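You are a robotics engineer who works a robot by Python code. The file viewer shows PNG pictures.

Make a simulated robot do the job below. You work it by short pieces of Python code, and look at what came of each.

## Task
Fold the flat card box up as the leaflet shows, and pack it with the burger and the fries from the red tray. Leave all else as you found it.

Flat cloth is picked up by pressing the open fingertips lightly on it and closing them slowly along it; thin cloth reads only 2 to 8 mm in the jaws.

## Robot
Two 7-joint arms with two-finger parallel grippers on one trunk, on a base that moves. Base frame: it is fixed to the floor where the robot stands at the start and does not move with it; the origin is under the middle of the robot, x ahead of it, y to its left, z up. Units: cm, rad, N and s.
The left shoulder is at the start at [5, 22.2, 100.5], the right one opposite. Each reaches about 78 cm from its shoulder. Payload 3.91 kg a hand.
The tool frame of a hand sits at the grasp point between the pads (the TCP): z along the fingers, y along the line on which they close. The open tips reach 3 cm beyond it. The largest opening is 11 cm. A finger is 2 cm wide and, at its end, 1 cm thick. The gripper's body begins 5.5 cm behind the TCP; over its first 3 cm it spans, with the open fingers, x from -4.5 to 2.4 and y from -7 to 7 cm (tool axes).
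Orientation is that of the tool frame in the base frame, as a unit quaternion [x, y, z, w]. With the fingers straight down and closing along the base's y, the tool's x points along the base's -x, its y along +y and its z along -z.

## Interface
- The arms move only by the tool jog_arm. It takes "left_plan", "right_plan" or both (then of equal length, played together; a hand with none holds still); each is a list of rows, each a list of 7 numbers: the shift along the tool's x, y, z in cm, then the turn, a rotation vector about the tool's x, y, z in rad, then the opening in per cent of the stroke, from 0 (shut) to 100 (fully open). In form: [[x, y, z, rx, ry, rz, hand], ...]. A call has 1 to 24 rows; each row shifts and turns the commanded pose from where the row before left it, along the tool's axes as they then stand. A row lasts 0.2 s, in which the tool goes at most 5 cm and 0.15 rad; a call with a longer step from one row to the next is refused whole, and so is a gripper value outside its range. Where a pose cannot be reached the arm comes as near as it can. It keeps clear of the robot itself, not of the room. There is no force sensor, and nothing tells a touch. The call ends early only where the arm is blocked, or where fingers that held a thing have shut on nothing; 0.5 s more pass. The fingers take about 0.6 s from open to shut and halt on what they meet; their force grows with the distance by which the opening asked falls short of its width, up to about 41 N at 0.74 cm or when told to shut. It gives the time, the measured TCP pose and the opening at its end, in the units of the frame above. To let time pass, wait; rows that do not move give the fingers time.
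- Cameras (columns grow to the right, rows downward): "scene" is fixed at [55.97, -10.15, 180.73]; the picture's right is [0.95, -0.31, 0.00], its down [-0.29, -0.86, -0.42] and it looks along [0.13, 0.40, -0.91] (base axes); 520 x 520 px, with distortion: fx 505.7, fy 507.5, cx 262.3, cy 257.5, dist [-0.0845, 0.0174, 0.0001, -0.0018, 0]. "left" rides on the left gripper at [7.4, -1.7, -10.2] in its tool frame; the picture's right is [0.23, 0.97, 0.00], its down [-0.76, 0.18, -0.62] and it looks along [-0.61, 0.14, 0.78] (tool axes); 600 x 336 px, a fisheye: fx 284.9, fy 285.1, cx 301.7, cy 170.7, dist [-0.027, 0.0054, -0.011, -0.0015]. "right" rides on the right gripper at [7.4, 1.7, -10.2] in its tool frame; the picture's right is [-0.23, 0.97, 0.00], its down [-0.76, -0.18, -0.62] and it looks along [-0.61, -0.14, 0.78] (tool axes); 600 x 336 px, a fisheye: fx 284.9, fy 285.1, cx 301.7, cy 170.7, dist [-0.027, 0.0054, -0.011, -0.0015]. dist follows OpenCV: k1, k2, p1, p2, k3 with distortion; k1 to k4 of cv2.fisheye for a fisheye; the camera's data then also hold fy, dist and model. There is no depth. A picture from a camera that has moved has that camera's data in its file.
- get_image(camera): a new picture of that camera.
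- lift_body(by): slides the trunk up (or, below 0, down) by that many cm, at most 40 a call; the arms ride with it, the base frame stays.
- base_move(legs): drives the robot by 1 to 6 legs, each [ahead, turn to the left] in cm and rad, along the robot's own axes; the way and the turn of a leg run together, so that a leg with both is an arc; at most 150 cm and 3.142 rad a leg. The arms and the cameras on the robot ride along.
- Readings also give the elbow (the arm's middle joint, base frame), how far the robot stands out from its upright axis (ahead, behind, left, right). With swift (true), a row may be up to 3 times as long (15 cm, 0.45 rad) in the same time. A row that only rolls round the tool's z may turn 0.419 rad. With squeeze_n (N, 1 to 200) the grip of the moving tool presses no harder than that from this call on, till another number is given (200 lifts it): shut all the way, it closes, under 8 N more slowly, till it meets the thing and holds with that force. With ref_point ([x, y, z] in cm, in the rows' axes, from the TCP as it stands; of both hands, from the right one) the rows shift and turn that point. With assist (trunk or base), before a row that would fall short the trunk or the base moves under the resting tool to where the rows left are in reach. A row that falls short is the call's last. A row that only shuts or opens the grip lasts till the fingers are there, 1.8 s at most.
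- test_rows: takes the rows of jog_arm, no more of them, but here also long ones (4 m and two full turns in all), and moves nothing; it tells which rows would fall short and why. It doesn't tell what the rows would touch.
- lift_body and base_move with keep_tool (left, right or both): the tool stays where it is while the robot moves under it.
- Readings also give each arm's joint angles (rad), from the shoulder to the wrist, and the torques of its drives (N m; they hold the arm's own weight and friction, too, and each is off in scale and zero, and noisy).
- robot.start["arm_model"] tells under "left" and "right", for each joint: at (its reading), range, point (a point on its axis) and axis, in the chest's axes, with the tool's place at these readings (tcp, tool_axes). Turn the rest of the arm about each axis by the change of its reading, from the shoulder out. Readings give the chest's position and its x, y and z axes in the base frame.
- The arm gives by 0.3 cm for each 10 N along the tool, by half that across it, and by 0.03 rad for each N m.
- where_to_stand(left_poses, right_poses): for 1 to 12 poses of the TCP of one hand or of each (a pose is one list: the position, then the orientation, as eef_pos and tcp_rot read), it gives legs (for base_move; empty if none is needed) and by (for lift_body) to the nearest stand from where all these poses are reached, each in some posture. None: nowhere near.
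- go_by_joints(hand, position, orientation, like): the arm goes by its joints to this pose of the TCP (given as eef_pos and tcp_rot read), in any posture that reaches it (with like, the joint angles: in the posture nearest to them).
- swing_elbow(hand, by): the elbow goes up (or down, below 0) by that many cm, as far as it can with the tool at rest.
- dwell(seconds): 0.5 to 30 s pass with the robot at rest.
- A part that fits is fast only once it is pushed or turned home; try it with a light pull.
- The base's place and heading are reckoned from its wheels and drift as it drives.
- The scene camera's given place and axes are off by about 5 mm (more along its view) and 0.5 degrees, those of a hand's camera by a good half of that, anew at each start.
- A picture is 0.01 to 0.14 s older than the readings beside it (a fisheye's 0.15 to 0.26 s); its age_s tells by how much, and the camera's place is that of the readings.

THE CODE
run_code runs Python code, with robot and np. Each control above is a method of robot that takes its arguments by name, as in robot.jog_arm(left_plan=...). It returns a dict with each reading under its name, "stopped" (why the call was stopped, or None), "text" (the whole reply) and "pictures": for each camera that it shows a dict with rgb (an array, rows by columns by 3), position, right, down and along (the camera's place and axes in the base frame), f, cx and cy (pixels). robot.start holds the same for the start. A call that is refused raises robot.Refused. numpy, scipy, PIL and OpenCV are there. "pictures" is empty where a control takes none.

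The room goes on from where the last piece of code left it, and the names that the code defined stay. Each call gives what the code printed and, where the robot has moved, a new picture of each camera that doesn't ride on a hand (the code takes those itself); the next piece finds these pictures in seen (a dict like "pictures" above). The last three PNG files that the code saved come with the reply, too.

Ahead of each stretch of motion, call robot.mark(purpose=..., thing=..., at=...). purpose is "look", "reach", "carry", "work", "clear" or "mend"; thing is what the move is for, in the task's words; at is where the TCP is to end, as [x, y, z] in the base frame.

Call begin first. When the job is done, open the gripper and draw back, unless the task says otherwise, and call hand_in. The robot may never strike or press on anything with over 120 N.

Request:
begin()

```text
The code runs in /workdir/runs/start0.
time_s: 0.0
left_eef_pos: [36.83, 39.28, 113.25]
left_tcp_rot: [0.001, 1.0, 0.0, -0.001]
left_finger_gap: 11.0
left_joint angles: [-0.185, 2.325, 0.545, 1.358, 2.283, -1.929, 0.208]
left_joint torques: [4.64, 9.89, 3.18, -3.3, 0.05, -0.01, 0.01]
left_elbow: [10.54, 43.21, 120.96]
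right_eef_pos: [40.3, 2.17, 117.88]
right_tcp_rot: [0.0, 1.0, 0.0, 0.0]
right_finger_gap: 10.99
right_joint angles: [2.484, -0.119, -1.864, 0.703, 2.475, -2.011, 0.894]
right_joint torques: [10.41, 4.24, 1.76, -2.82, 0.04, 0.0, 0.06]
right_elbow: [23.66, -16.74, 123.22]
trunk travel left (down, up): [-24.7, 23.5]
robot x, y, heading: [-0.16, 0.14, -0.001]
stands out: [45.1, 29.3, 50.3, 29.3]
chest position: [-0.0, -0.06, 100.5]
chest axes: [[1.0, 0.0, 0.0], [0.0, 1.0, 0.0], [0.0, 0.0, 1.0]]
at 0 s; pictures: scene
```

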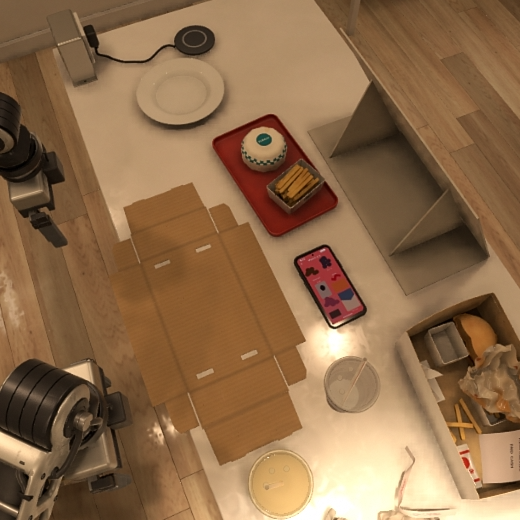

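```python
import numpy as np, cv2
from PIL import Image
print(robot.start.keys())
print(robot.start['arm_model'])
P={}
for c in ['scene','left','right']:
    r=robot.get_image(camera=c)
    p=r['pictures'][c]; P[c]=p
    print({k:v for k,v in p.items() if k!='rgb'})
    im=Image.fromarray(p['rgb']); im.resize((im.width*2,im.height*2),Image.LANCZOS).save(f'{c}0.png')
print(r['text'])
```

```text
dict_keys(['stopped', 'text', 'time_s', 'left_eef_pos', 'left_tcp_rot', 'left_finger_gap', 'left_joint angles', 'left_joint torques', 'left_elbow', 'right_eef_pos', 'right_tcp_rot', 'right_finger_gap', 'right_joint angles', 'right_joint torques', 'right_elbow', 'trunk travel left (down, up)', 'robot x, y, heading', 'stands out', 'chest position', 'chest axes', 'pictures', 'arm_model'])
{'left': {'at': [-0.18483, 2.3246, 0.54454, 1.35787, 2.28341, -1.92929, 0.20752], 'range': [[-1.15192, 2.96706], [-0.40143, 2.56563], [-2.56563, 2.56563], [0.03491, 2.51327], [-2.86234, 2.86234], [-2.00713, 2.00713], [-3.00197, 3.00197]], 'point': [[5.0, 15.78, 0.0], [5.0, 22.22, 0.0], [6.12, 28.73, 6.01], [10.56, 43.21, 20.45], [18.87, 43.01, 24.91], [36.81, 39.25, 31.8], [36.81, 39.25, 26.3]], 'axis': [[0.0, -1.0, 0.0], [0.983, 0.0, -0.1837], [-0.1257, -0.7291, -0.6727], [0.3946, 0.5854, -0.7082], [-0.9162, 0.1924, -0.3515], [-0.2054, -0.9787, -0.0003], [-0.0007, -0.0002, 1.0]], 'slides': [False, False, False, False, False, False, False], 'tcp': [36.82, 39.25, 12.8], 'tool_axes': [[-1.0, -0.0007, -0.0007], [-0.0007, 1.0, 0.0002], [0.0007, 0.0002, -1.0]]}, 'right': {'at': [2.48273, -0.11886, -1.86471, 0.70319, 2.47575, -2.00992, 0.89396], 'range': [[-1.15192, 2.96706], [-0.40143, 2.56563], [-2.56563, 2.56563], [0.03491, 2.51327], [-2.86234, 2.86234], [-2.00713, 2.00713], [-3.00197, 3.00197]], 'point':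 [[5.0, -15.78, 0.0], [5.0, -22.22, 0.0], [10.43, -21.17, 7.01], [23.41, -16.79, 22.83], [29.18, -11.59, 28.18], [40.28, 2.21, 36.53], [40.28, 2.22, 31.03]], 'axis': [[0.0, -1.0, 0.0], [0.7907, 0.0, -0.6122], [0.6078, 0.1186, 0.7852], [-0.7779, 0.2876, 0.5587], [0.5668, 0.705, 0.4262], [0.7793, -0.6266, 0.0001], [0.0008, 0.0007, -1.0]], 'slides': [False, False, False, False, False, False, False], 'tcp': [40.29, 2.23, 17.53], 'tool_axes': [[-1.0, 0.0003, -0.0008], [0.0003, 1.0, 0.0007], [0.0008, 0.0007, -1.0]]}}
{'position': array([ 55.97, -10.15, 180.73]), 'right': array([ 0.9493, -0.3142,  0.    ]), 'down': array([-0.2857, -0.863 , -0.4167]), 'along': array([ 0.1309,  0.3956, -0.9091]), 'f': 505.7, 'cx': 262.3, 'cy': 257.5, 'fy': 507.5, 'dist': array([-0.0845,  0.0174,  0.0001, -0.0018,  0.    ]), 'model': 'radial', 'age_s': 0.108}
{'position': array([ 29.46,  37.58, 123.4 ]), 'right': array([-0.2285,  0.9736,  0.001 ]), 'down': array([0.76  , 0.1777, 0.6251]), 'along': array([ 0.6084,  0.1437, -0.7805]), 'f': 284.9, 'cx': 301.7, 'cy': 170.7, 'fy': 285.1, 'dist': array([-0.027 ,  0.0054, -0.011 , -0.0015]), 'model': 'fisheye', 'age_s': 0.173}
{'position': array([ 33.03,   4.04, 128.14]), 'right': array([2.283e-01, 9.736e-01, 9.000e-04]), 'down': array([ 0.761 , -0.179 ,  0.6237]), 'along': array([ 0.6074, -0.1417, -0.7817]), 'f': 284.9, 'cx': 301.7, 'cy': 170.7, 'fy': 285.1, 'dist': array([-0.027 ,  0.0054, -0.011 , -0.0015]), 'model': 'fisheye', 'age_s': 0.175}
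taken
at 0 s; pictures: scene0.png, left0.png, right0.png
```

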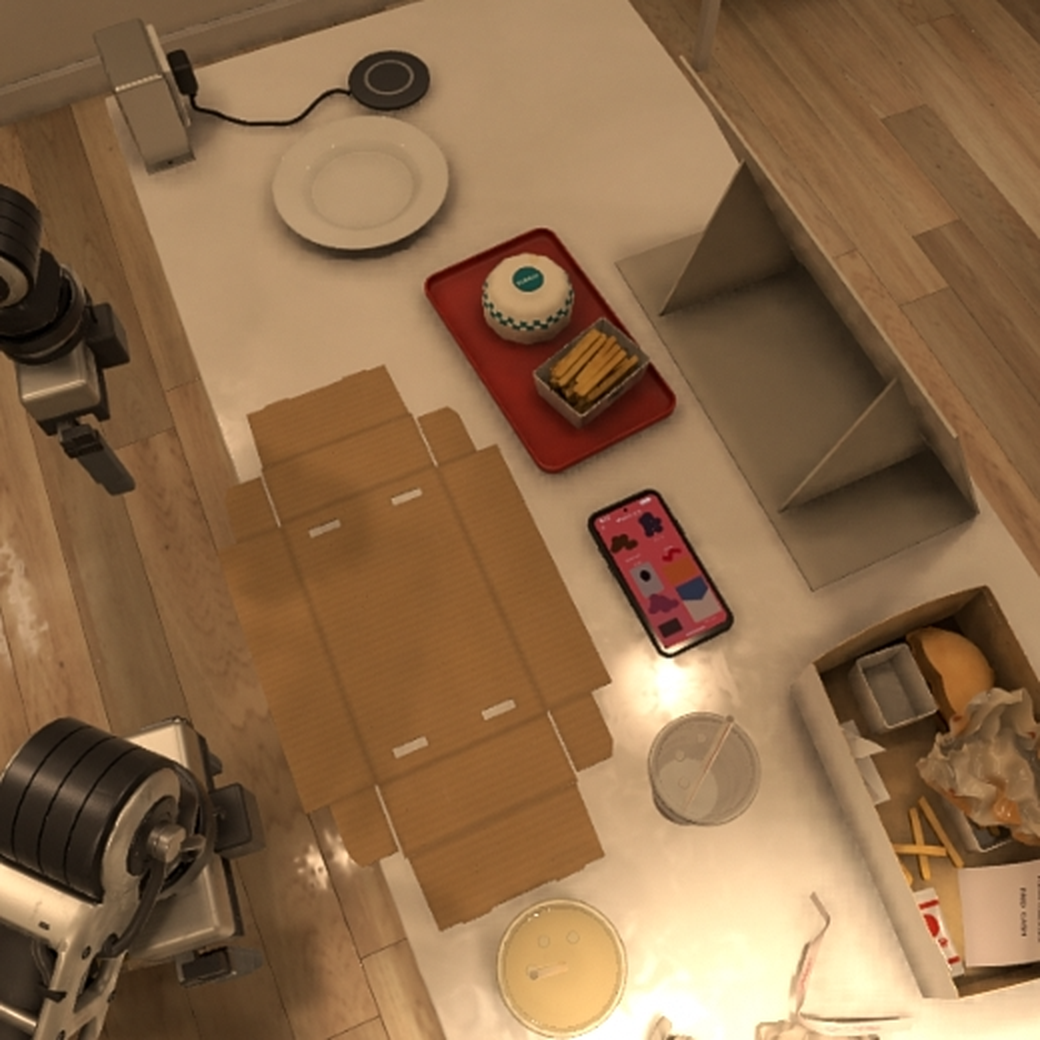

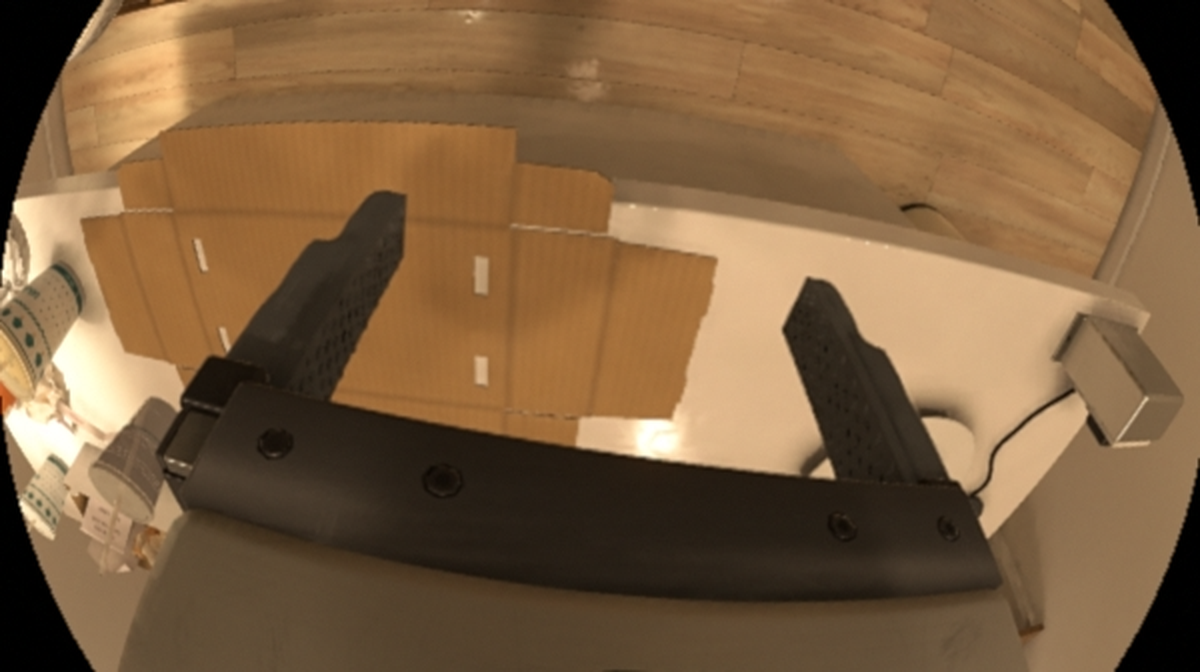

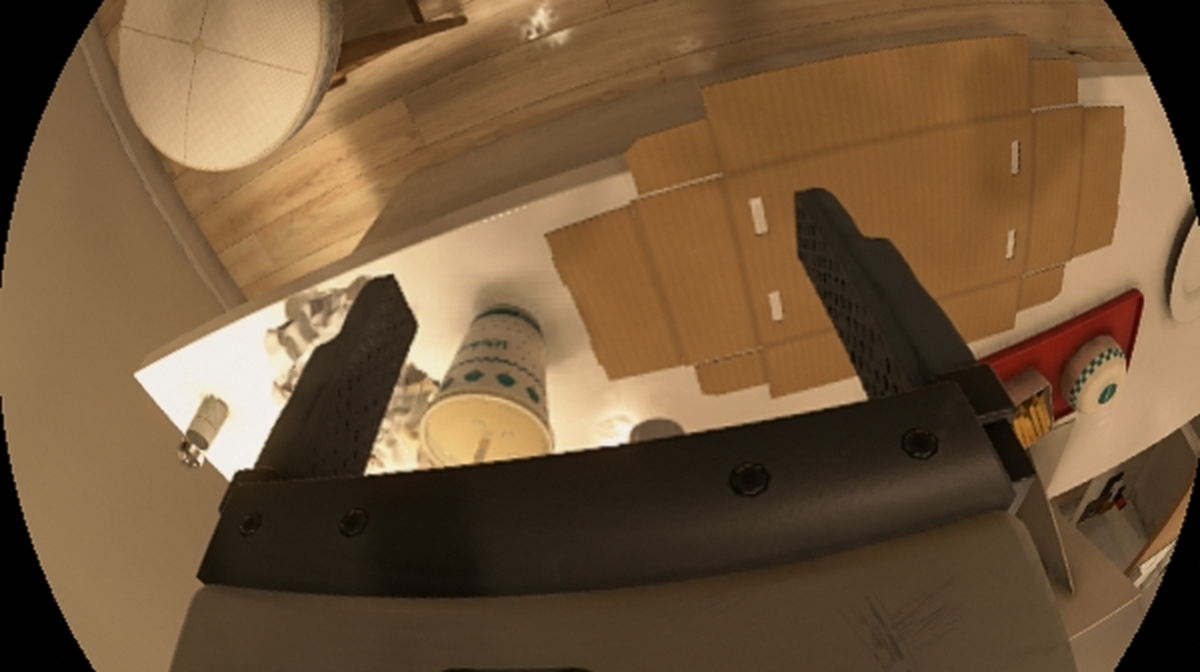

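```python
from scipy.spatial.transform import Rotation as Rot
def K(p): return np.array([[p['f'],0,p['cx']],[0,p['fy'],p['cy']],[0,0,1.]])
def CR(p): return np.stack([p['right'],p['down'],p['along']],1)
def ray(p,uv):
    uv=np.array(uv,float).reshape(-1,1,2)
    if p['model']=='fisheye': n=cv2.fisheye.undistortPoints(uv,K(p),np.array(p['dist']))
    else: n=cv2.undistortPoints(uv,K(p),np.array(p['dist']))
    n=n.reshape(-1,2); d=np.c_[n,np.ones(len(n))]@CR(p).T
    return d/np.linalg.norm(d,axis=1,keepdims=True)
def onz(p,uv,z):
    d=ray(p,uv); t=(z-p['position'][2])/d[:,2]
    return (p['position']+d*t[:,None]).squeeze()
def proj(p,X):
    X=np.array(X,float).reshape(-1,3); c=(X-p['position'])@CR(p)
    if p['model']=='fisheye':
        r=np.hypot(c[:,0],c[:,1]); th=np.arctan2(r,c[:,2]); k=p['dist']
        td=th*(1+k[0]*th**2+k[1]*th**4+k[2]*th**6+k[3]*th**8)
        s=td/np.maximum(r,1e-9); s=np.where(th>1.3,1e4,s)
        return np.c_[p['f']*c[:,0]*s+p['cx'],p['fy']*c[:,1]*s+p['cy']]
    else:
        x=c[:,0]/c[:,2]; y=c[:,1]/c[:,2]; r2=x*x+y*y; k1,k2,p1,p2,k3=p['dist']
        s=1+k1*r2+k2*r2*r2+k3*r2**3
        return np.c_[p['f']*(x*s+2*p1*x*y+p2*(r2+2*x*x))+p['cx'],p['fy']*(y*s+p1*(r2+2*y*y)+2*p2*x*y)+p['cy']]
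def tri(*obs):
    A=np.zeros((3,3));b=np.zeros(3)
    for p,uv in obs:
        d=ray(p,uv)[0];M=np.eye(3)-np.outer(d,d);A+=M;b+=M@p['position']
    X=np.linalg.solve(A,b)
    return X,[round(float(np.linalg.norm(proj(p,X)[0]-uv)),1) for p,uv in obs]
def crop(p,box,s,name):
    im=Image.fromarray(p['rgb']).crop(box); im=im.resize((im.width*s,im.height*s),Image.BICUBIC); im.save(name)
np.set_printoptions(precision=2,suppress=True)
h=lambda u,v:((u+.5)/2-.5,(v+.5)/2-.5)
S,L,R_=P['scene'],P['left'],P['right']
print(tri((S,h(324,528)),(L,h(481,275)),(R_,h(1015,157))))
print(tri((S,h(406,497)),(L,h(481,371)),(R_,h(1011,243))))
print(tri((S,h(410,746)),(L,h(200,254)),(R_,h(758,215))))
print(tri((S,h(498,710)),(R_,h(775,306))))
crop(S,(290,10,520,310),4,'a.png')
crop(R_,(450,130,600,336),5,'b.png')
crop(S,(100,170,320,475),4,'c.png')
```

```text
(array([50.23, 33.84, 91.74]), [2.5, 2.8, 0.9])
(array([58.61, 34.63, 91.76]), [2.7, 3.1, 0.4])
(array([52.48, 10.91, 91.69]), [2.3, 2.3, 0.2])
(array([60.51, 11.39, 92.16]), [1.2, 1.3])
at 0 s; pictures: a.png, b.png, c.png
```

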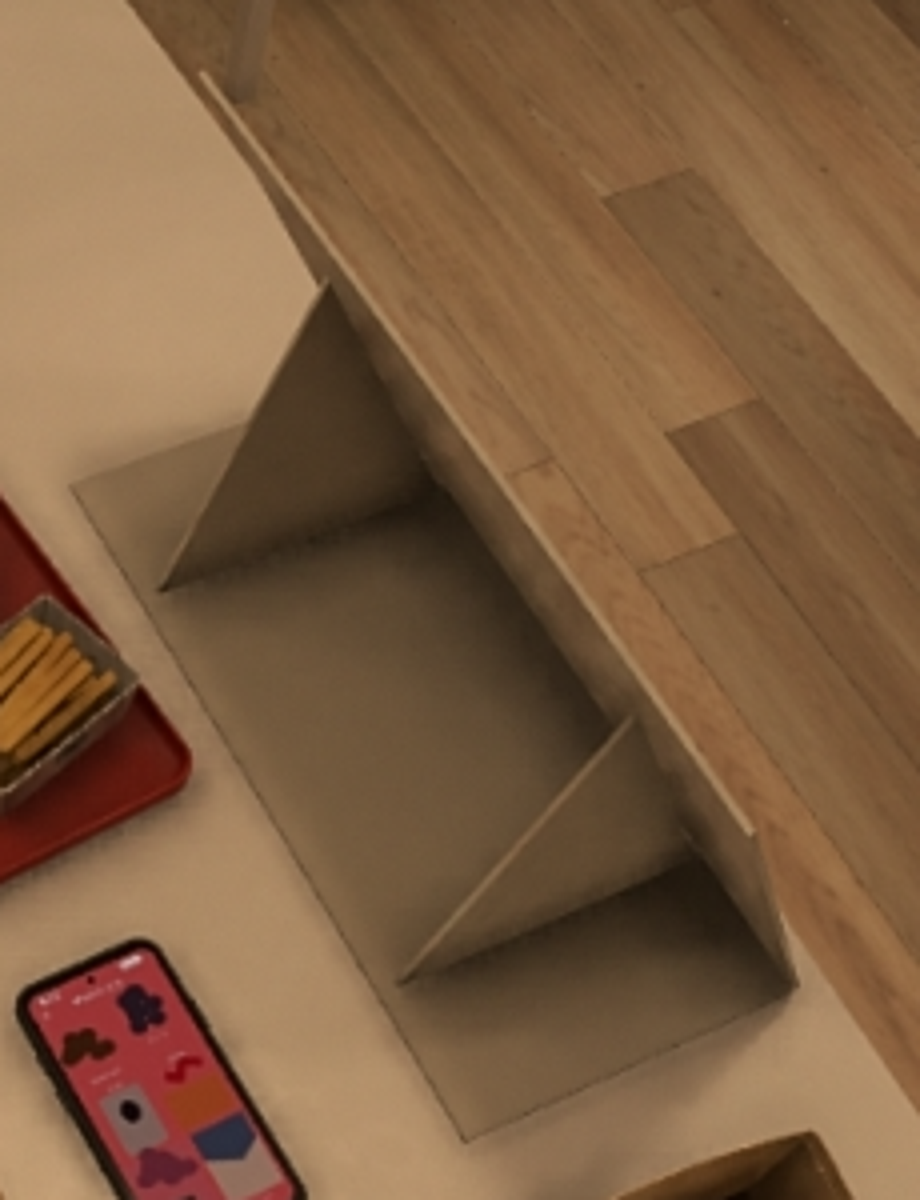

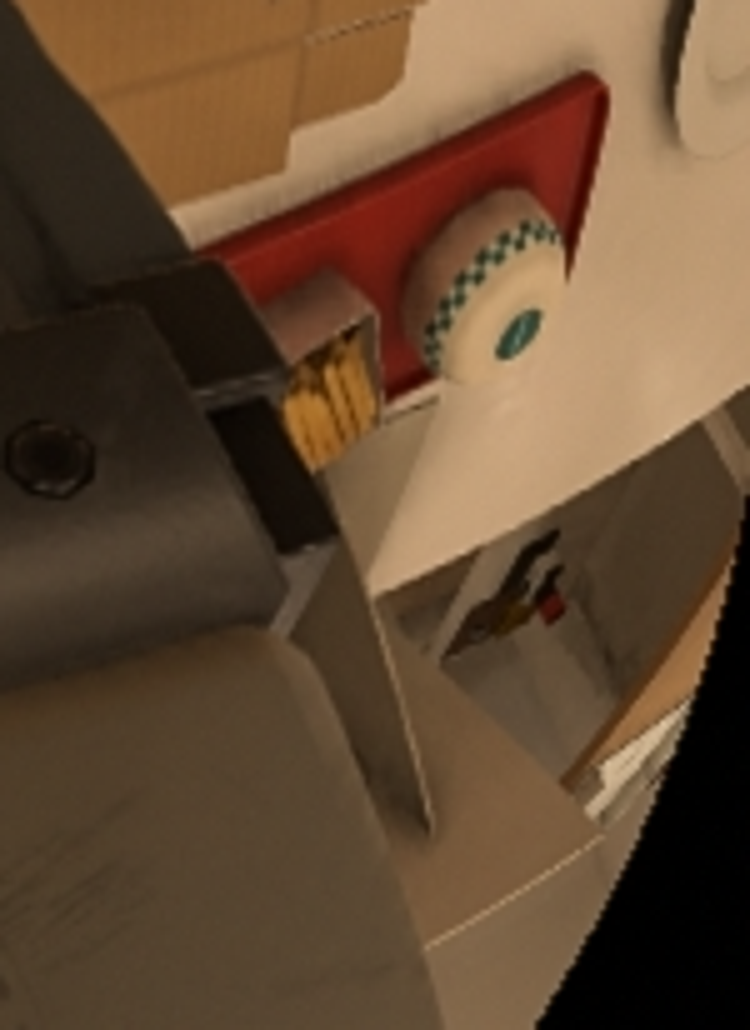

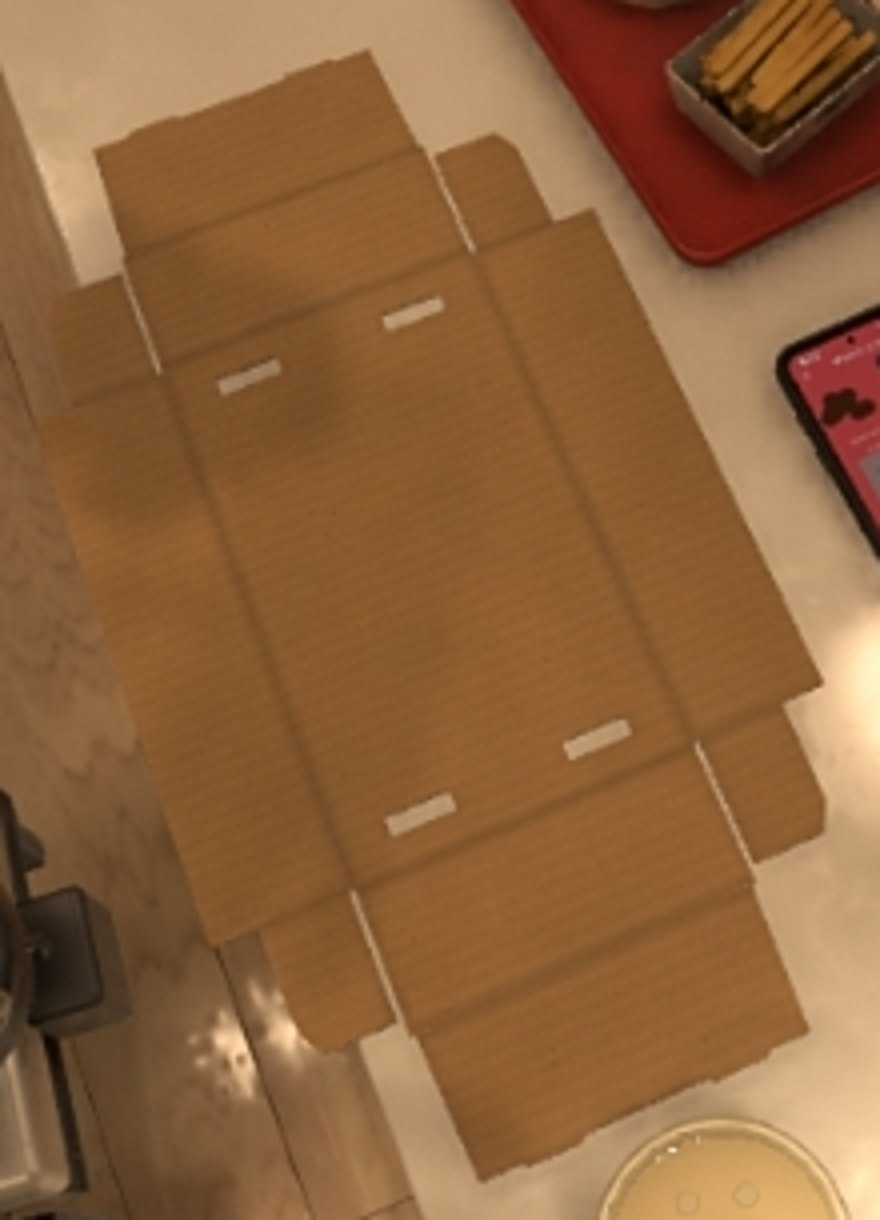

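```python
def ortho(p,x0,x1,y0,y1,z,s,name,grid=5):
    # picture: up = +x, left = +y
    W=int((y1-y0)*s);H=int((x1-x0)*s)
    ys=y1-(np.arange(W)+.5)/s; xs=x1-(np.arange(H)+.5)/s
    Y,X=np.meshgrid(ys,xs); uv=proj(p,np.c_[X.ravel(),Y.ravel(),np.full(X.size,z)]).astype(np.float32).reshape(H,W,2)
    im=cv2.remap(p['rgb'],uv[...,0],uv[...,1],cv2.INTER_CUBIC)
    if grid:
        for x in np.arange(np.ceil(x0/grid)*grid,x1,grid):
            cv2.putText(im,f'{x:g}',(2,int((x1-x)*s)+4),0,.4,(0,255,255),1)
            for y in np.arange(np.ceil(y0/grid)*grid,y1,grid):
                cv2.circle(im,(int((y1-y)*s),int((x1-x)*s)),1,(0,255,255),-1)
        for y in np.arange(np.ceil(y0/grid)*grid,y1,grid): cv2.putText(im,f'{y:g}',(int((y1-y)*s)-8,12),0,.4,(0,255,255),1)
    if name: Image.fromarray(im).save(name)
    return im
ortho(S,30,115,-25,95,92,10,'a.png')
ortho(S,35,75,-8,54,92,20,'b.png')
ortho(R_,35,75,-8,54,92,20,'c.png')
for n,uv in dict(s1=(616,262),s2=(813,589),s3=(977,513)).items(): print(n,onz(S,h(*uv),92))
print(tri((S,h(682,57)),(R_,(450+603/5,130+837/5))))
print(tri((S,h(744,160)),(R_,(450+432/5,130+835/5))))
```

```text
s1 [87.82 54.28 92.  ]
s2 [92.11 12.74 92.  ]
s3 [111.09  14.73  92.  ]
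(array([ 91.74,  54.62, 118.53]), [1.4, 0.8])
(array([ 95.54,  46.81, 112.48]), [0.7, 0.5])
at 0 s; pictures: a.png, b.png, c.png
```

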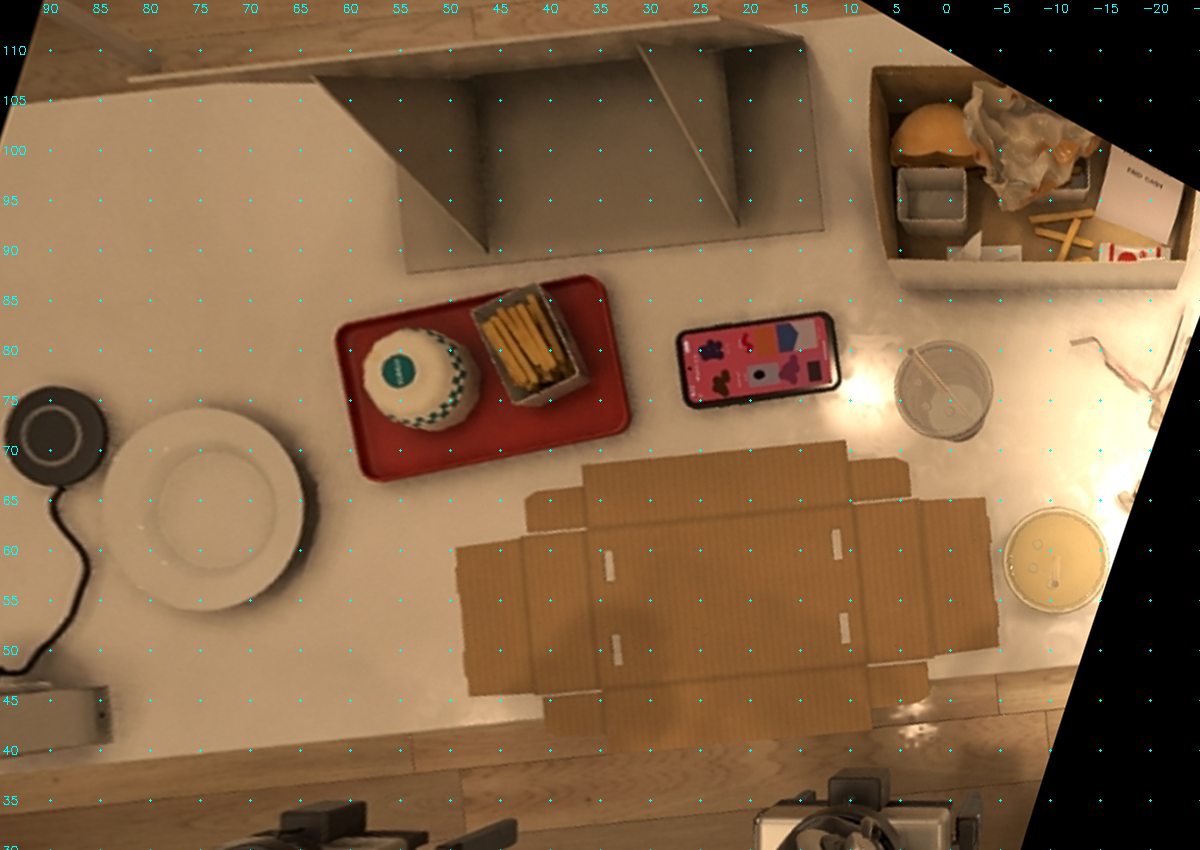

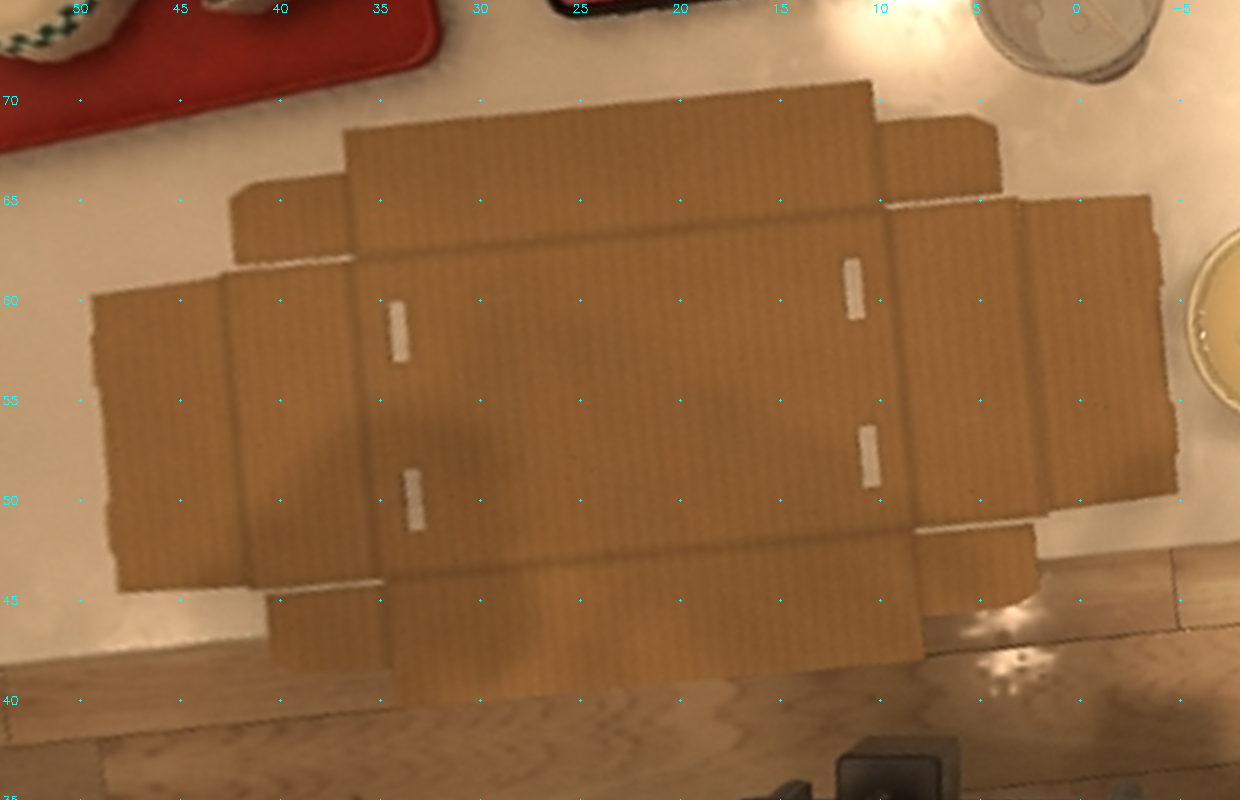

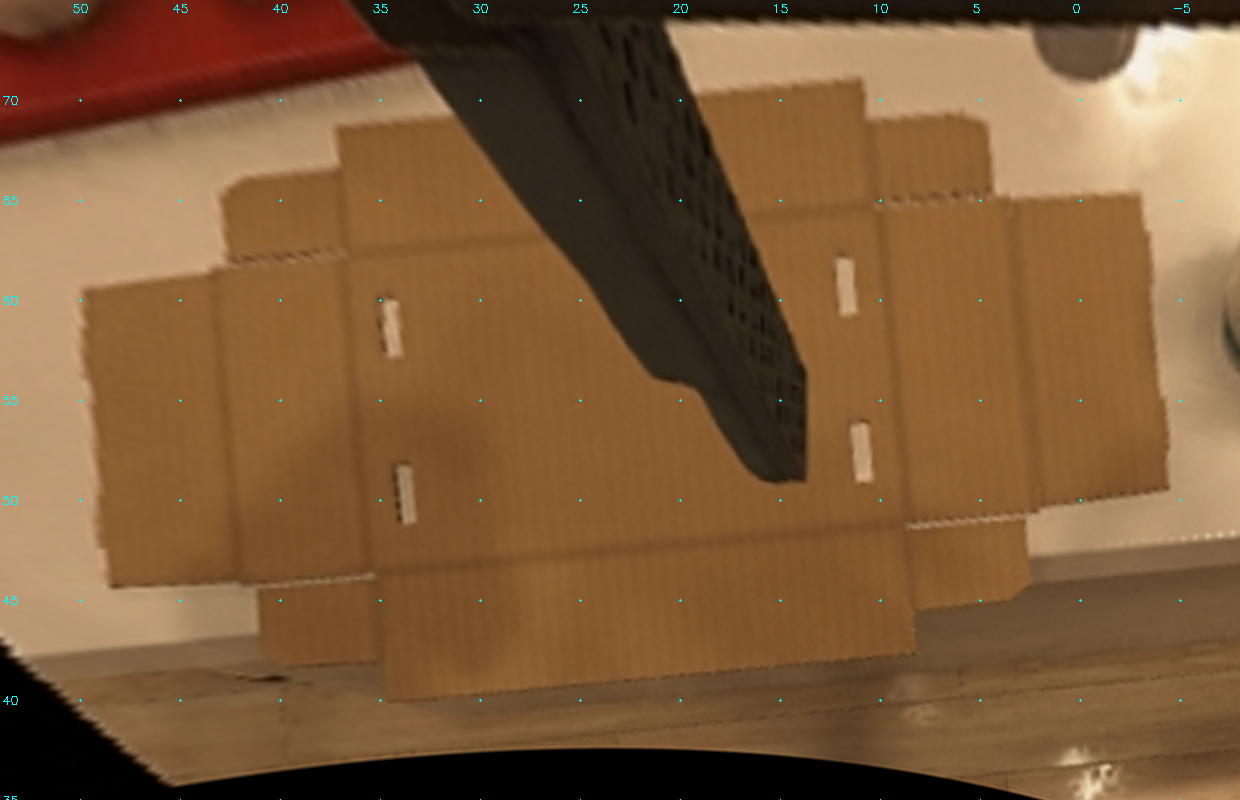

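```python
def persp(p,target,fov,name,W=900,H=700,up=(0,0,1)):
    a=np.array(target,float)-p['position'];a/=np.linalg.norm(a)
    r=np.cross(a,up);r/=np.linalg.norm(r);d=np.cross(a,r)
    f=W/2/np.tan(np.radians(fov)/2)
    U,V=np.meshgrid(np.arange(W)-W/2,np.arange(H)-H/2)
    X=p['position']+a*f+U.reshape(-1,1)*r+V.reshape(-1,1)*d
    uv=proj(p,X).astype(np.float32).reshape(H,W,2)
    im=cv2.remap(p['rgb'],uv[...,0],uv[...,1],cv2.INTER_CUBIC)
    if name: Image.fromarray(im).save(name)
    return im
persp(L,(75,-20,92),60,'a.png')
persp(R_,(50,-40,80),90,'b.png')
persp(L,(60,100,90),80,'c.png')
print('table right corner',onz(R_,h(135,375),92), 'wall foot',onz(R_,[h(240,300),h(90,60)],0))
print('table left corner',onz(L,h(1148,318),92), onz(L,[h(1100,275),h(1160,120)],0))
print('stool',onz(R_,h(198,45),65))
print(onz(S,[h(0,125),h(300,25)],0), onz(S,h(700,68),0))
```

```text
table right corner [ 53.33 -57.29  92.  ] wall foot [[  89.51 -127.95    0.  ]
 [  -9.14 -145.62    0.  ]]
table left corner [37.55 99.12 92.  ] [[ 56.57 223.38   0.  ]
 [ -7.5  217.68   0.  ]]
stool [ 22.97 -46.83  65.  ]
[[ -8.22 210.36   0.  ]
 [ 70.5  219.62   0.  ]] [162.95 172.18   0.  ]
at 0 s; pictures: a.png, b.png, c.png
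```

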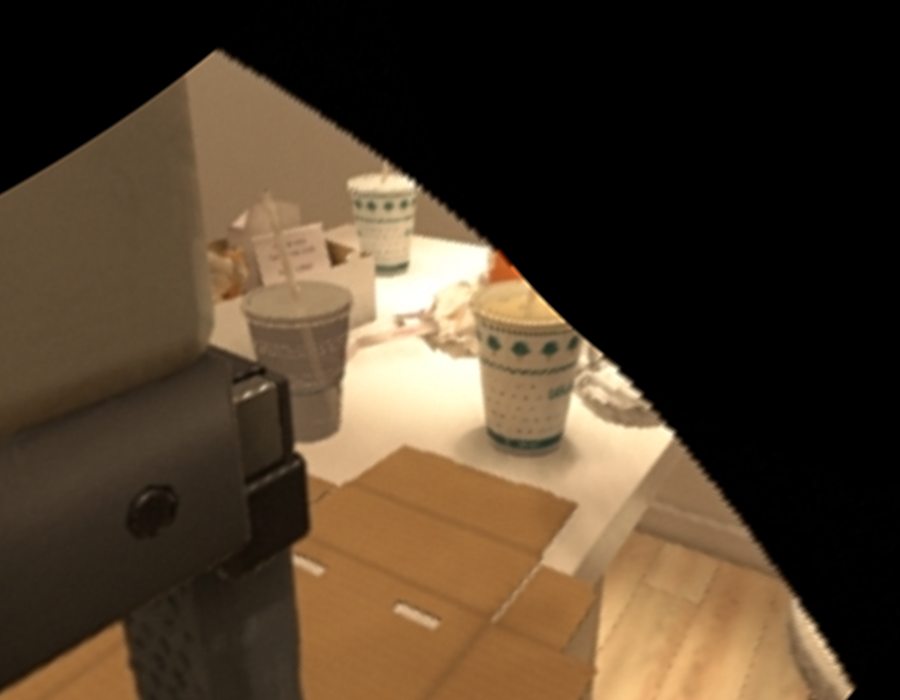

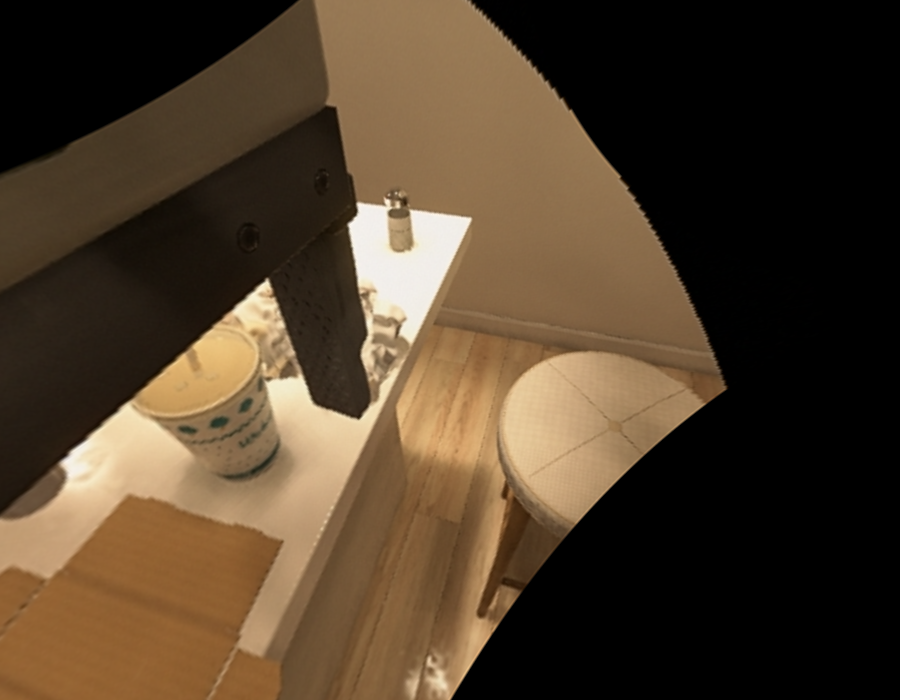

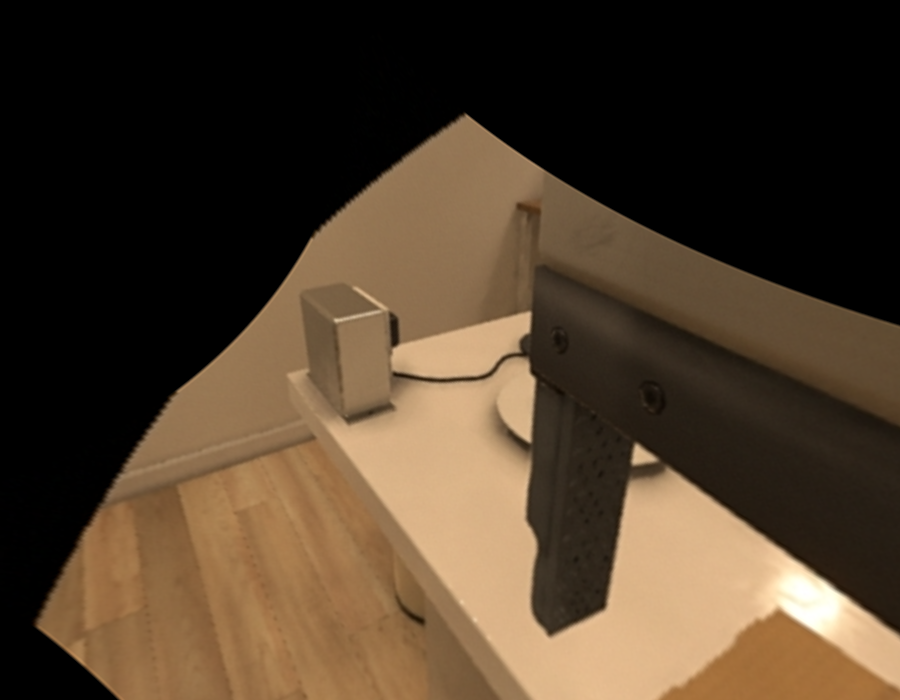

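```python
ortho(L,20,90,-70,140,0,6,'a.png',grid=10)
ortho(R_,10,90,-100,110,0,6,'b.png',grid=10)
import inspect
print([m for m in dir(robot) if not m.startswith('_')])
for m in ['jog_arm','test_rows','go_by_joints','base_move','where_to_stand']:
    try: print(m,inspect.signature(getattr(robot,m)),getattr(robot,m).__doc__)
    except Exception as e: print(e)
```

```text
['Refused', 'start']
jog_arm (**given) None
test_rows (**given) None
go_by_joints (**given) None
base_move (**given) None
where_to_stand (**given) None
at 0 s; pictures: a.png, b.png
```

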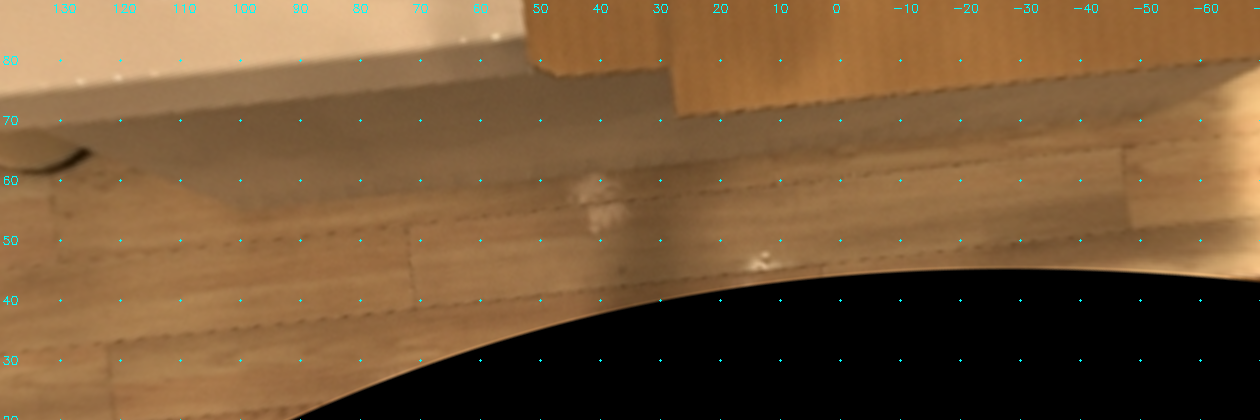

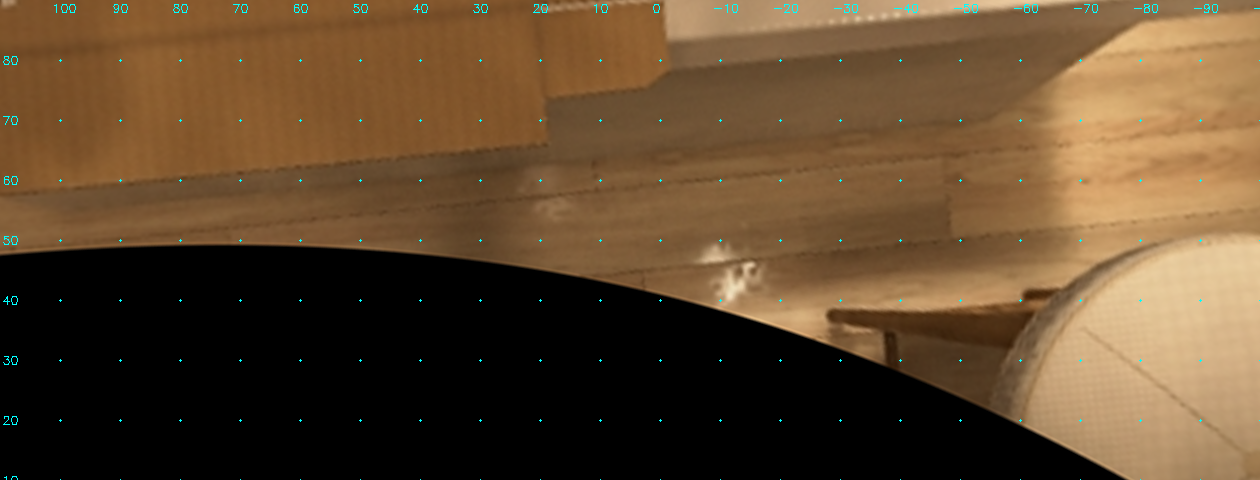

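```python
from scipy.optimize import least_squares
AM=robot.start['arm_model']
def fk(side,q):
    m=AM[side];Rm=np.eye(3);t=np.zeros(3);pts=[]
    for i in range(7):
        p=np.array(m['point'][i]);a=np.array(m['axis'][i]);pts.append(Rm@p+t)
        Ri=Rot.from_rotvec(a/np.linalg.norm(a)*(q[i]-m['at'][i])).as_matrix()
        t=t+Rm@(p-Ri@p);Rm=Rm@Ri
    return Rm@np.array(m['tcp'])+t,Rm@np.array(m['tool_axes']).T,np.array(pts)
ST=dict(robot.start)
def upd(r):
    ST.update({k:v for k,v in r.items() if k!='pictures'}); return r
def pose(side): return np.array(ST[side+'_eef_pos'],float),Rot.from_quat(ST[side+'_tcp_rot'])
def row(p0,R0,p1,R1,g): return [*map(float,R0.inv().apply(np.array(p1)-p0)),*map(float,(R0.inv()*R1).as_rotvec()),float(g)]
p0,R0=pose('left')
# probe the trunk's room (nothing moves)
Rd=Rot.from_quat([0,1,0,0])
for z in [90,70,55]:
    pts=[(35,20,z+10),(32,0,z)]+[(x,0,z) for x in range(30,6,-2)]
    rows=[];p,Rr=p0,R0
    for q in pts: rows.append(row(p,Rr,q,Rd,100));p,Rr=np.array(q,float),Rd
    r=robot.test_rows(left_plan=rows);print(z,r['text'][:1200]);print()
print(r.keys())
```

```text
90 left hand would fall short: row 2, 3, 4, 5, 6, 7, 8, 9, 10, 11, 12, 13, 14 (row 2: joint 2 at its end (1 is at the shoulder); short by 9.6 cm and 0.0 rad; no clear posture reaches the last pose from here; it does with the base -10.0 cm ahead and 0.0 to the left and the trunk moved by 15.0; with assist the robot looks for a place from which the rows are in reach)

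70 left hand would fall short: row 2, 3, 4, 5, 6, 7, 8, 9, 10, 11, 12, 13, 14 (row 2: joint 1, 2 at its end (1 is at the shoulder); short by 14.3 cm and 0.0 rad; no clear posture reaches the last pose from here; it does with the base -20.0 cm ahead and 0.0 to the left; with assist the robot looks for a place from which the rows are in reach)

55 left hand would fall short: row 1, 2, 3, 4, 5, 6, 7, 8, 9, 10, 11, 12, 13, 14 (row 1: joint 1, 2 at its end (1 is at the shoulder); short by 2.6 cm and 0.0 rad; no clear posture reaches the last pose from here; it does with the base -20.0 cm ahead and 0.0 to the left; with assist the robot looks for a place from which the rows are in reach)

dict_keys(['stopped', 'text', 'left hand would fall short', 'pictures'])
at 0 s; pictures: scene
```

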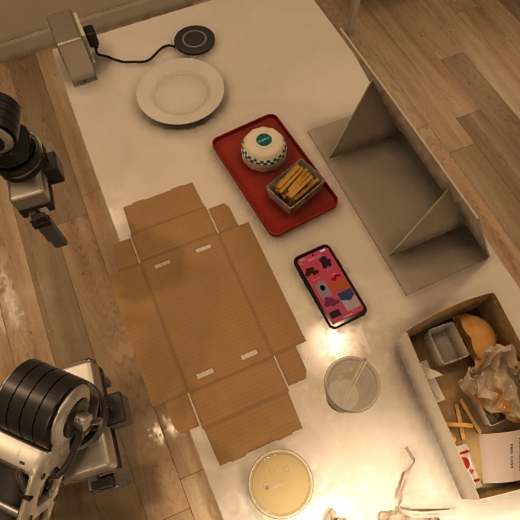

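```python
def Rdown(yaw): return Rot.from_euler('z',yaw,degrees=True)*Rd
def ik(side,p,Rr,q0,chest,head,w=0.02):
    Rc=Rot.from_euler('z',head); pc=Rc.inv().apply(np.array(p,float)-chest); Rt=(Rc.inv()*Rr).as_matrix()
    rg=np.array(AM[side]['range']);q0=np.clip(q0,rg[:,0]+.011,rg[:,1]-.011)
    def f(q):
        t,M,_=fk(side,q); mg=np.minimum(q-rg[:,0],rg[:,1]-q)
        return np.r_[t-pc,20*Rot.from_matrix(Rt.T@M).as_rotvec(),w*(q-q0),0.15*np.maximum(0,.45-mg)]
    s=least_squares(f,q0,bounds=(rg[:,0]+.01,rg[:,1]-.01),max_nfev=60)
    q=s.x;return q,np.linalg.norm(s.fun[:6]),np.minimum(q-rg[:,0],rg[:,1]-q).min(),Rc.apply(fk(side,q)[2][3])+chest
qL=np.array(ST['left_joint angles']);qR=np.array(ST['right_joint angles'])
for cz in [110,123]:
  ch=np.array([12,20,cz])
  print('chest z',cz)
  for side,q0,ps in [('left',qL,[((55,30,95),-85),((53,54,95),5),((54,36,100),5)]),('left',np.array([1.3,.8,-1.5,1.5,1.5,-1.5,0]),[((55,30,95),-85),((53,54,95),5),((54,36,100),5)]),('right',qR,[((42,15,95),95),((68,17,95),95),((57,0,95),5),((56,15,100),5)])]:
    for p,y in ps:
        q,e,m,el=ik(side,p,Rdown(y),q0,ch,0.093);print(side,p,y,q,round(e,2),round(m,2),el)
print('look')
for bx,by,hd in [(22,24,50),(22,24,70)]:
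  for p,Rr in [((93,30,124),Rdown(180)),((96,28,123),Rot.from_euler('y',-10,degrees=True)*Rdown(180)),((100,28,124),Rot.from_euler('y',-25,degrees=True)*Rdown(150))]:
    for s in (1,-1):
        q0=qR.copy();q0[6]=2.5*s
        q,e,m,el=ik('right',p,Rr,q0,np.array([bx,by,123.5]),np.radians(hd));print(hd,p,q,round(e,2),round(m,2),el)
# lamp from highlights
a=onz(L,h(655,437),92);b=onz(S,h(668,685),92)
d1=(a-L['position'])*[1,1,-1];d2=(b-S['position'])*[1,1,-1]
t=np.linalg.lstsq(np.c_[d1,-d2],b-a,rcond=None)[0];print(a+t[0]*d1,b+t[1]*d2)
```

```text
chest z 110
left (55, 30, 95) -85 [-1.14  2.56  1.2   1.88  1.87 -1.2  -0.38] 4.59 0.01 [ 37.22  59.64 120.08]
left (53, 54, 95) 5 [-0.81  2.26  0.67  1.78  1.98 -1.24  0.61] 0.0 0.31 [ 28.24  66.1  122.62]
left (54, 36, 100) 5 [-1.14  2.56  1.32  1.75  1.92 -1.5   1.1 ] 0.09 0.01 [ 37.17  59.57 120.3 ]
left (55, 30, 95) -85 [ 1.71  0.42 -1.62  1.67  1.7  -1.57 -0.33] 0.0 0.44 [ 41.53  55.53 113.75]
left (53, 54, 95) 5 [ 1.8   1.06 -1.74  1.78  1.69 -1.58  0.7 ] 0.0 0.42 [ 28.35  69.01 113.37]
left (54, 36, 100) 5 [ 1.91  0.6  -1.71  1.75  1.86 -1.57  1.13] 0.0 0.43 [ 37.76  59.86 118.32]
right (42, 15, 95) 95 [ 2.05  0.53 -1.88  2.26  1.87 -1.27  0.06] 0.0 0.25 [ 44.08 -12.69 121.87]
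right (68, 17, 95) 95 [ 1.87  0.2  -2.    1.06  2.   -1.41 -0.81] 0.0 0.57 [ 47.79  -3.27 117.77]
right (57, 0, 95) 5 [ 2.1   0.89 -2.12  1.86  1.85 -1.37  0.86] 0.0 0.45 [ 38.91 -21.87 119.29]
right (56, 15, 100) 5 [ 2.17  0.43 -2.05  1.71  2.1  -1.33  1.08] 0.0 0.51 [ 43.37 -10.27 124.95]
chest z 123
left (55, 30, 95) -85 [-1.14  2.56  0.84  1.98  1.72 -0.77 -0.35] 8.4 0.01 [ 37.25  59.96 132.44]
left (53, 54, 95) 5 [-1.06  2.38  0.5   1.74  1.91 -0.86  0.65] 0.0 0.09 [ 33.22  64.18 132.4 ]
left (54, 36, 100) 5 [-1.14  2.56  0.92  1.89  1.81 -1.02  1.12] 2.52 0.01 [ 37.26  59.87 132.58]
left (55, 30, 95) -85 [ 1.35  0.41 -1.58  1.64  1.36 -1.48 -0.34] 0.0 0.52 [ 41.24  55.21 116.9 ]
left (53, 54, 95) 5 [ 1.27  1.04 -1.47  1.74  1.39 -1.44  0.7 ] 0.0 0.57 [ 28.52  68.7  118.23]
left (54, 36, 100) 5 [ 1.43  0.62 -1.52  1.79  1.45 -1.56  1.16] 0.0 0.45 [ 38.58  60.4  119.51]
right (42, 15, 95) 95 [ 1.77  0.43 -2.12  2.21  1.44 -1.09  0.2 ] 0.0 0.3 [ 47.34  -9.92 127.56]
right (68, 17, 95) 95 [ 1.63  0.17 -2.06  1.01  1.89 -1.2  -0.8 ] 0.0 0.51 [ 48.85  -2.28 123.76]
right (57, 0, 95) 5 [ 1.76  0.86 -2.12  1.82  1.59 -1.15  0.92] 0.0 0.44 [ 41.39 -21.21 125.83]
right (56, 15, 100) 5 [ 1.9   0.42 -2.12  1.74  1.82 -1.13  1.19] 0.0 0.45 [ 46.68  -9.58 130.93]
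look
50 (93, 30, 124) [ 2.01  0.58 -2.56  0.04  2.31 -1.95  2.99] 9.12 0.01 [ 69.38  21.77 132.72]
50 (93, 30, 124) [ 2.19  0.79 -2.18  0.64  1.94 -1.82 -2.5 ] 0.0 0.19 [ 69.6   14.96 135.29]
50 (96, 28, 123) [ 2.    0.64 -2.56  0.04  2.32 -1.79  2.99] 8.41 0.01 [ 69.9   20.43 132.26]
50 (96, 28, 123) [ 2.22  0.9  -2.15  0.79  1.77 -1.67 -2.47] 0.0 0.34 [ 69.9   11.82 134.51]
50 (100, 28, 124) [ 2.01  0.77 -2.56  0.04  2.56 -1.47  2.99] 16.99 0.01 [ 70.87  16.58 131.29]
50 (100, 28, 124) [ 2.22  0.94 -2.12  0.87  1.57 -1.47 -1.9 ] 0.0 0.44 [ 69.97  10.72 134.1 ]
70 (93, 30, 124) [ 2.26  0.99 -2.56  0.04  1.95 -2.    2.99] 8.06 0.01 [ 72.29  26.31 133.25]
70 (93, 30, 124) [ 2.93  1.34 -2.56  0.99  1.57 -2.   -2.41] 0.72 0.01 [ 72.69  14.35 130.86]
70 (96, 28, 123) [ 1.89  0.49  1.19  1.11 -1.66 -1.74  2.7 ] 0.0 0.27 [ 67.41  38.2  132.23]
70 (96, 28, 123) [ 2.94  1.5  -2.34  1.11  1.22 -2.   -2.47] 0.01 0.01 [ 73.1   12.97 126.78]
70 (100, 28, 124) [ 2.53  1.54 -1.87  1.17  1.   -1.83 -1.99] 0.0 0.17 [ 73.2   12.86 125.35]
70 (100, 28, 124) [ 2.52  1.54 -1.87  1.17  1.   -1.83 -1.99] 0.0 0.17 [ 73.2   12.86 125.35]
[70.01 52.43 98.81] [ 78.72  11.39 105.52]
at 0 s; pictures: none, as the robot has not moved
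```

```python
CAM={'left':(np.array([7.4,-1.7,-10.2]),),'right':(np.array([7.4,1.7,-10.2]),)}
for s,p in (('left',L),('right',R_)):
    pp,RR=pose(s);CAM[s]=(RR.inv().apply(p['position']-pp),RR.inv().as_matrix()@CR(p))
def vcam(side,p,Rr):
    c=dict(P[side]);M=Rr.as_matrix()@CAM[side][1]
    c.update(position=np.array(p)+Rr.apply(CAM[side][0]),right=M[:,0],down=M[:,1],along=M[:,2]);return c
PAN=np.array([[96.0,13.1,118.5],[91.7,54.6,118.5],[111.1,14.7,92]]) # top-left (as read), top-right, bottom-left
pn=np.cross(PAN[2]-PAN[0],PAN[1]-PAN[0]);pn/=np.linalg.norm(pn);print(pn)
G=np.array([PAN[0]+a*(PAN[1]-PAN[0])+b*(PAN[2]-PAN[0]) for a in np.linspace(.05,.95,10) for b in np.linspace(.05,.95,7)])
mask=(R_['rgb'].max(2)>12).astype(np.uint8)
for poly in ([(85,336),(98,280),(115,235),(480,180),(510,205),(545,336)],[(125,240),(150,170),(195,135),(210,160),(185,240)],[(395,92),(415,92),(490,185),(435,205),(397,125)]):
    cv2.fillPoly(mask,[np.array(poly,np.int32)],0)
MASKR=mask
rng=np.random.default_rng(0)
ch=np.array([22,30,123.5]);hd=np.radians(54);sh=ch+Rot.from_euler('z',hd).apply([5,-22.2,0])
def score(x):
    el,az,yaw,ty,tx=x
    w=sh+57.3*np.array([np.cos(el)*np.cos(az),np.cos(el)*np.sin(az),np.sin(el)])
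    Rr=Rot.from_rotvec([tx,ty,0])*Rdown(np.degrees(yaw));p=w+Rr.apply([0,0,19])
    pts=p+Rr.apply([[0,6,3],[0,-6,3],[-4.5,7,-5.5],[-4.5,-7,-5.5],[0,0,-19]])
    if pts[:,2].min()<123 or w[2]<130: return -1,p,Rr,0
    c=vcam('right',p,Rr);uv=proj(c,G).round().astype(int)
    ok=(uv[:,0]>=0)&(uv[:,0]<600)&(uv[:,1]>=0)&(uv[:,1]<336);ok[ok]=mask[uv[ok,1],uv[ok,0]]>0
    d=c['position']-G;res=285*(d@pn)/(d*d).sum(1)
    return (ok*np.minimum(res,5)).mean(),p,Rr,ok.mean()
for y0 in (1.6,2.3,3.0):
    x=np.array([.4,.2,y0,-.2,0]);b=score(x)[0]
    for i in range(2500):
        y=x+rng.normal(size=5)*.05;y[2]=y0;s=score(y)[0]
        if s>b:x,b=y,s
    s,p,Rr,o=score(x);q0=qR.copy();q0[6]=-2;q,e,m,el=ik('right',p,Rr,q0,ch,hd)
    print(x,round(s,2),round(o,2),p,vcam('right',p,Rr)['position'],q,round(e,2),round(m,2),el)
```

```text
[0.86 0.09 0.5 ]
[ 0.4   0.06  1.6  -0.23  0.01] 1.62 0.76 [ 99.87  24.3  127.42] [ 95.92  16.89 136.97] [ 2.38  1.04 -2.16  0.58  1.59 -1.75 -1.24] 0.0 0.26 [ 70.14  16.21 134.72]
[ 0.38  0.22  2.3  -0.36 -0.18] 2.59 0.79 [101.5   29.27 127.15] [100.95  24.6  138.96] [ 2.25  0.91 -2.15  0.58  1.47 -1.66 -1.84] 0.0 0.34 [ 70.44  20.63 134.99]
[ 0.38  0.26  3.   -0.3   0.12] 3.83 0.96 [ 99.82  37.06 126.9 ] [103.48  32.84 138.32] [ 2.23  0.87 -2.13  0.58  1.76 -1.58 -2.44] 0.0 0.43 [ 70.34  21.8  135.2 ]
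at 0 s; pictures: none, as the robot has not moved
```

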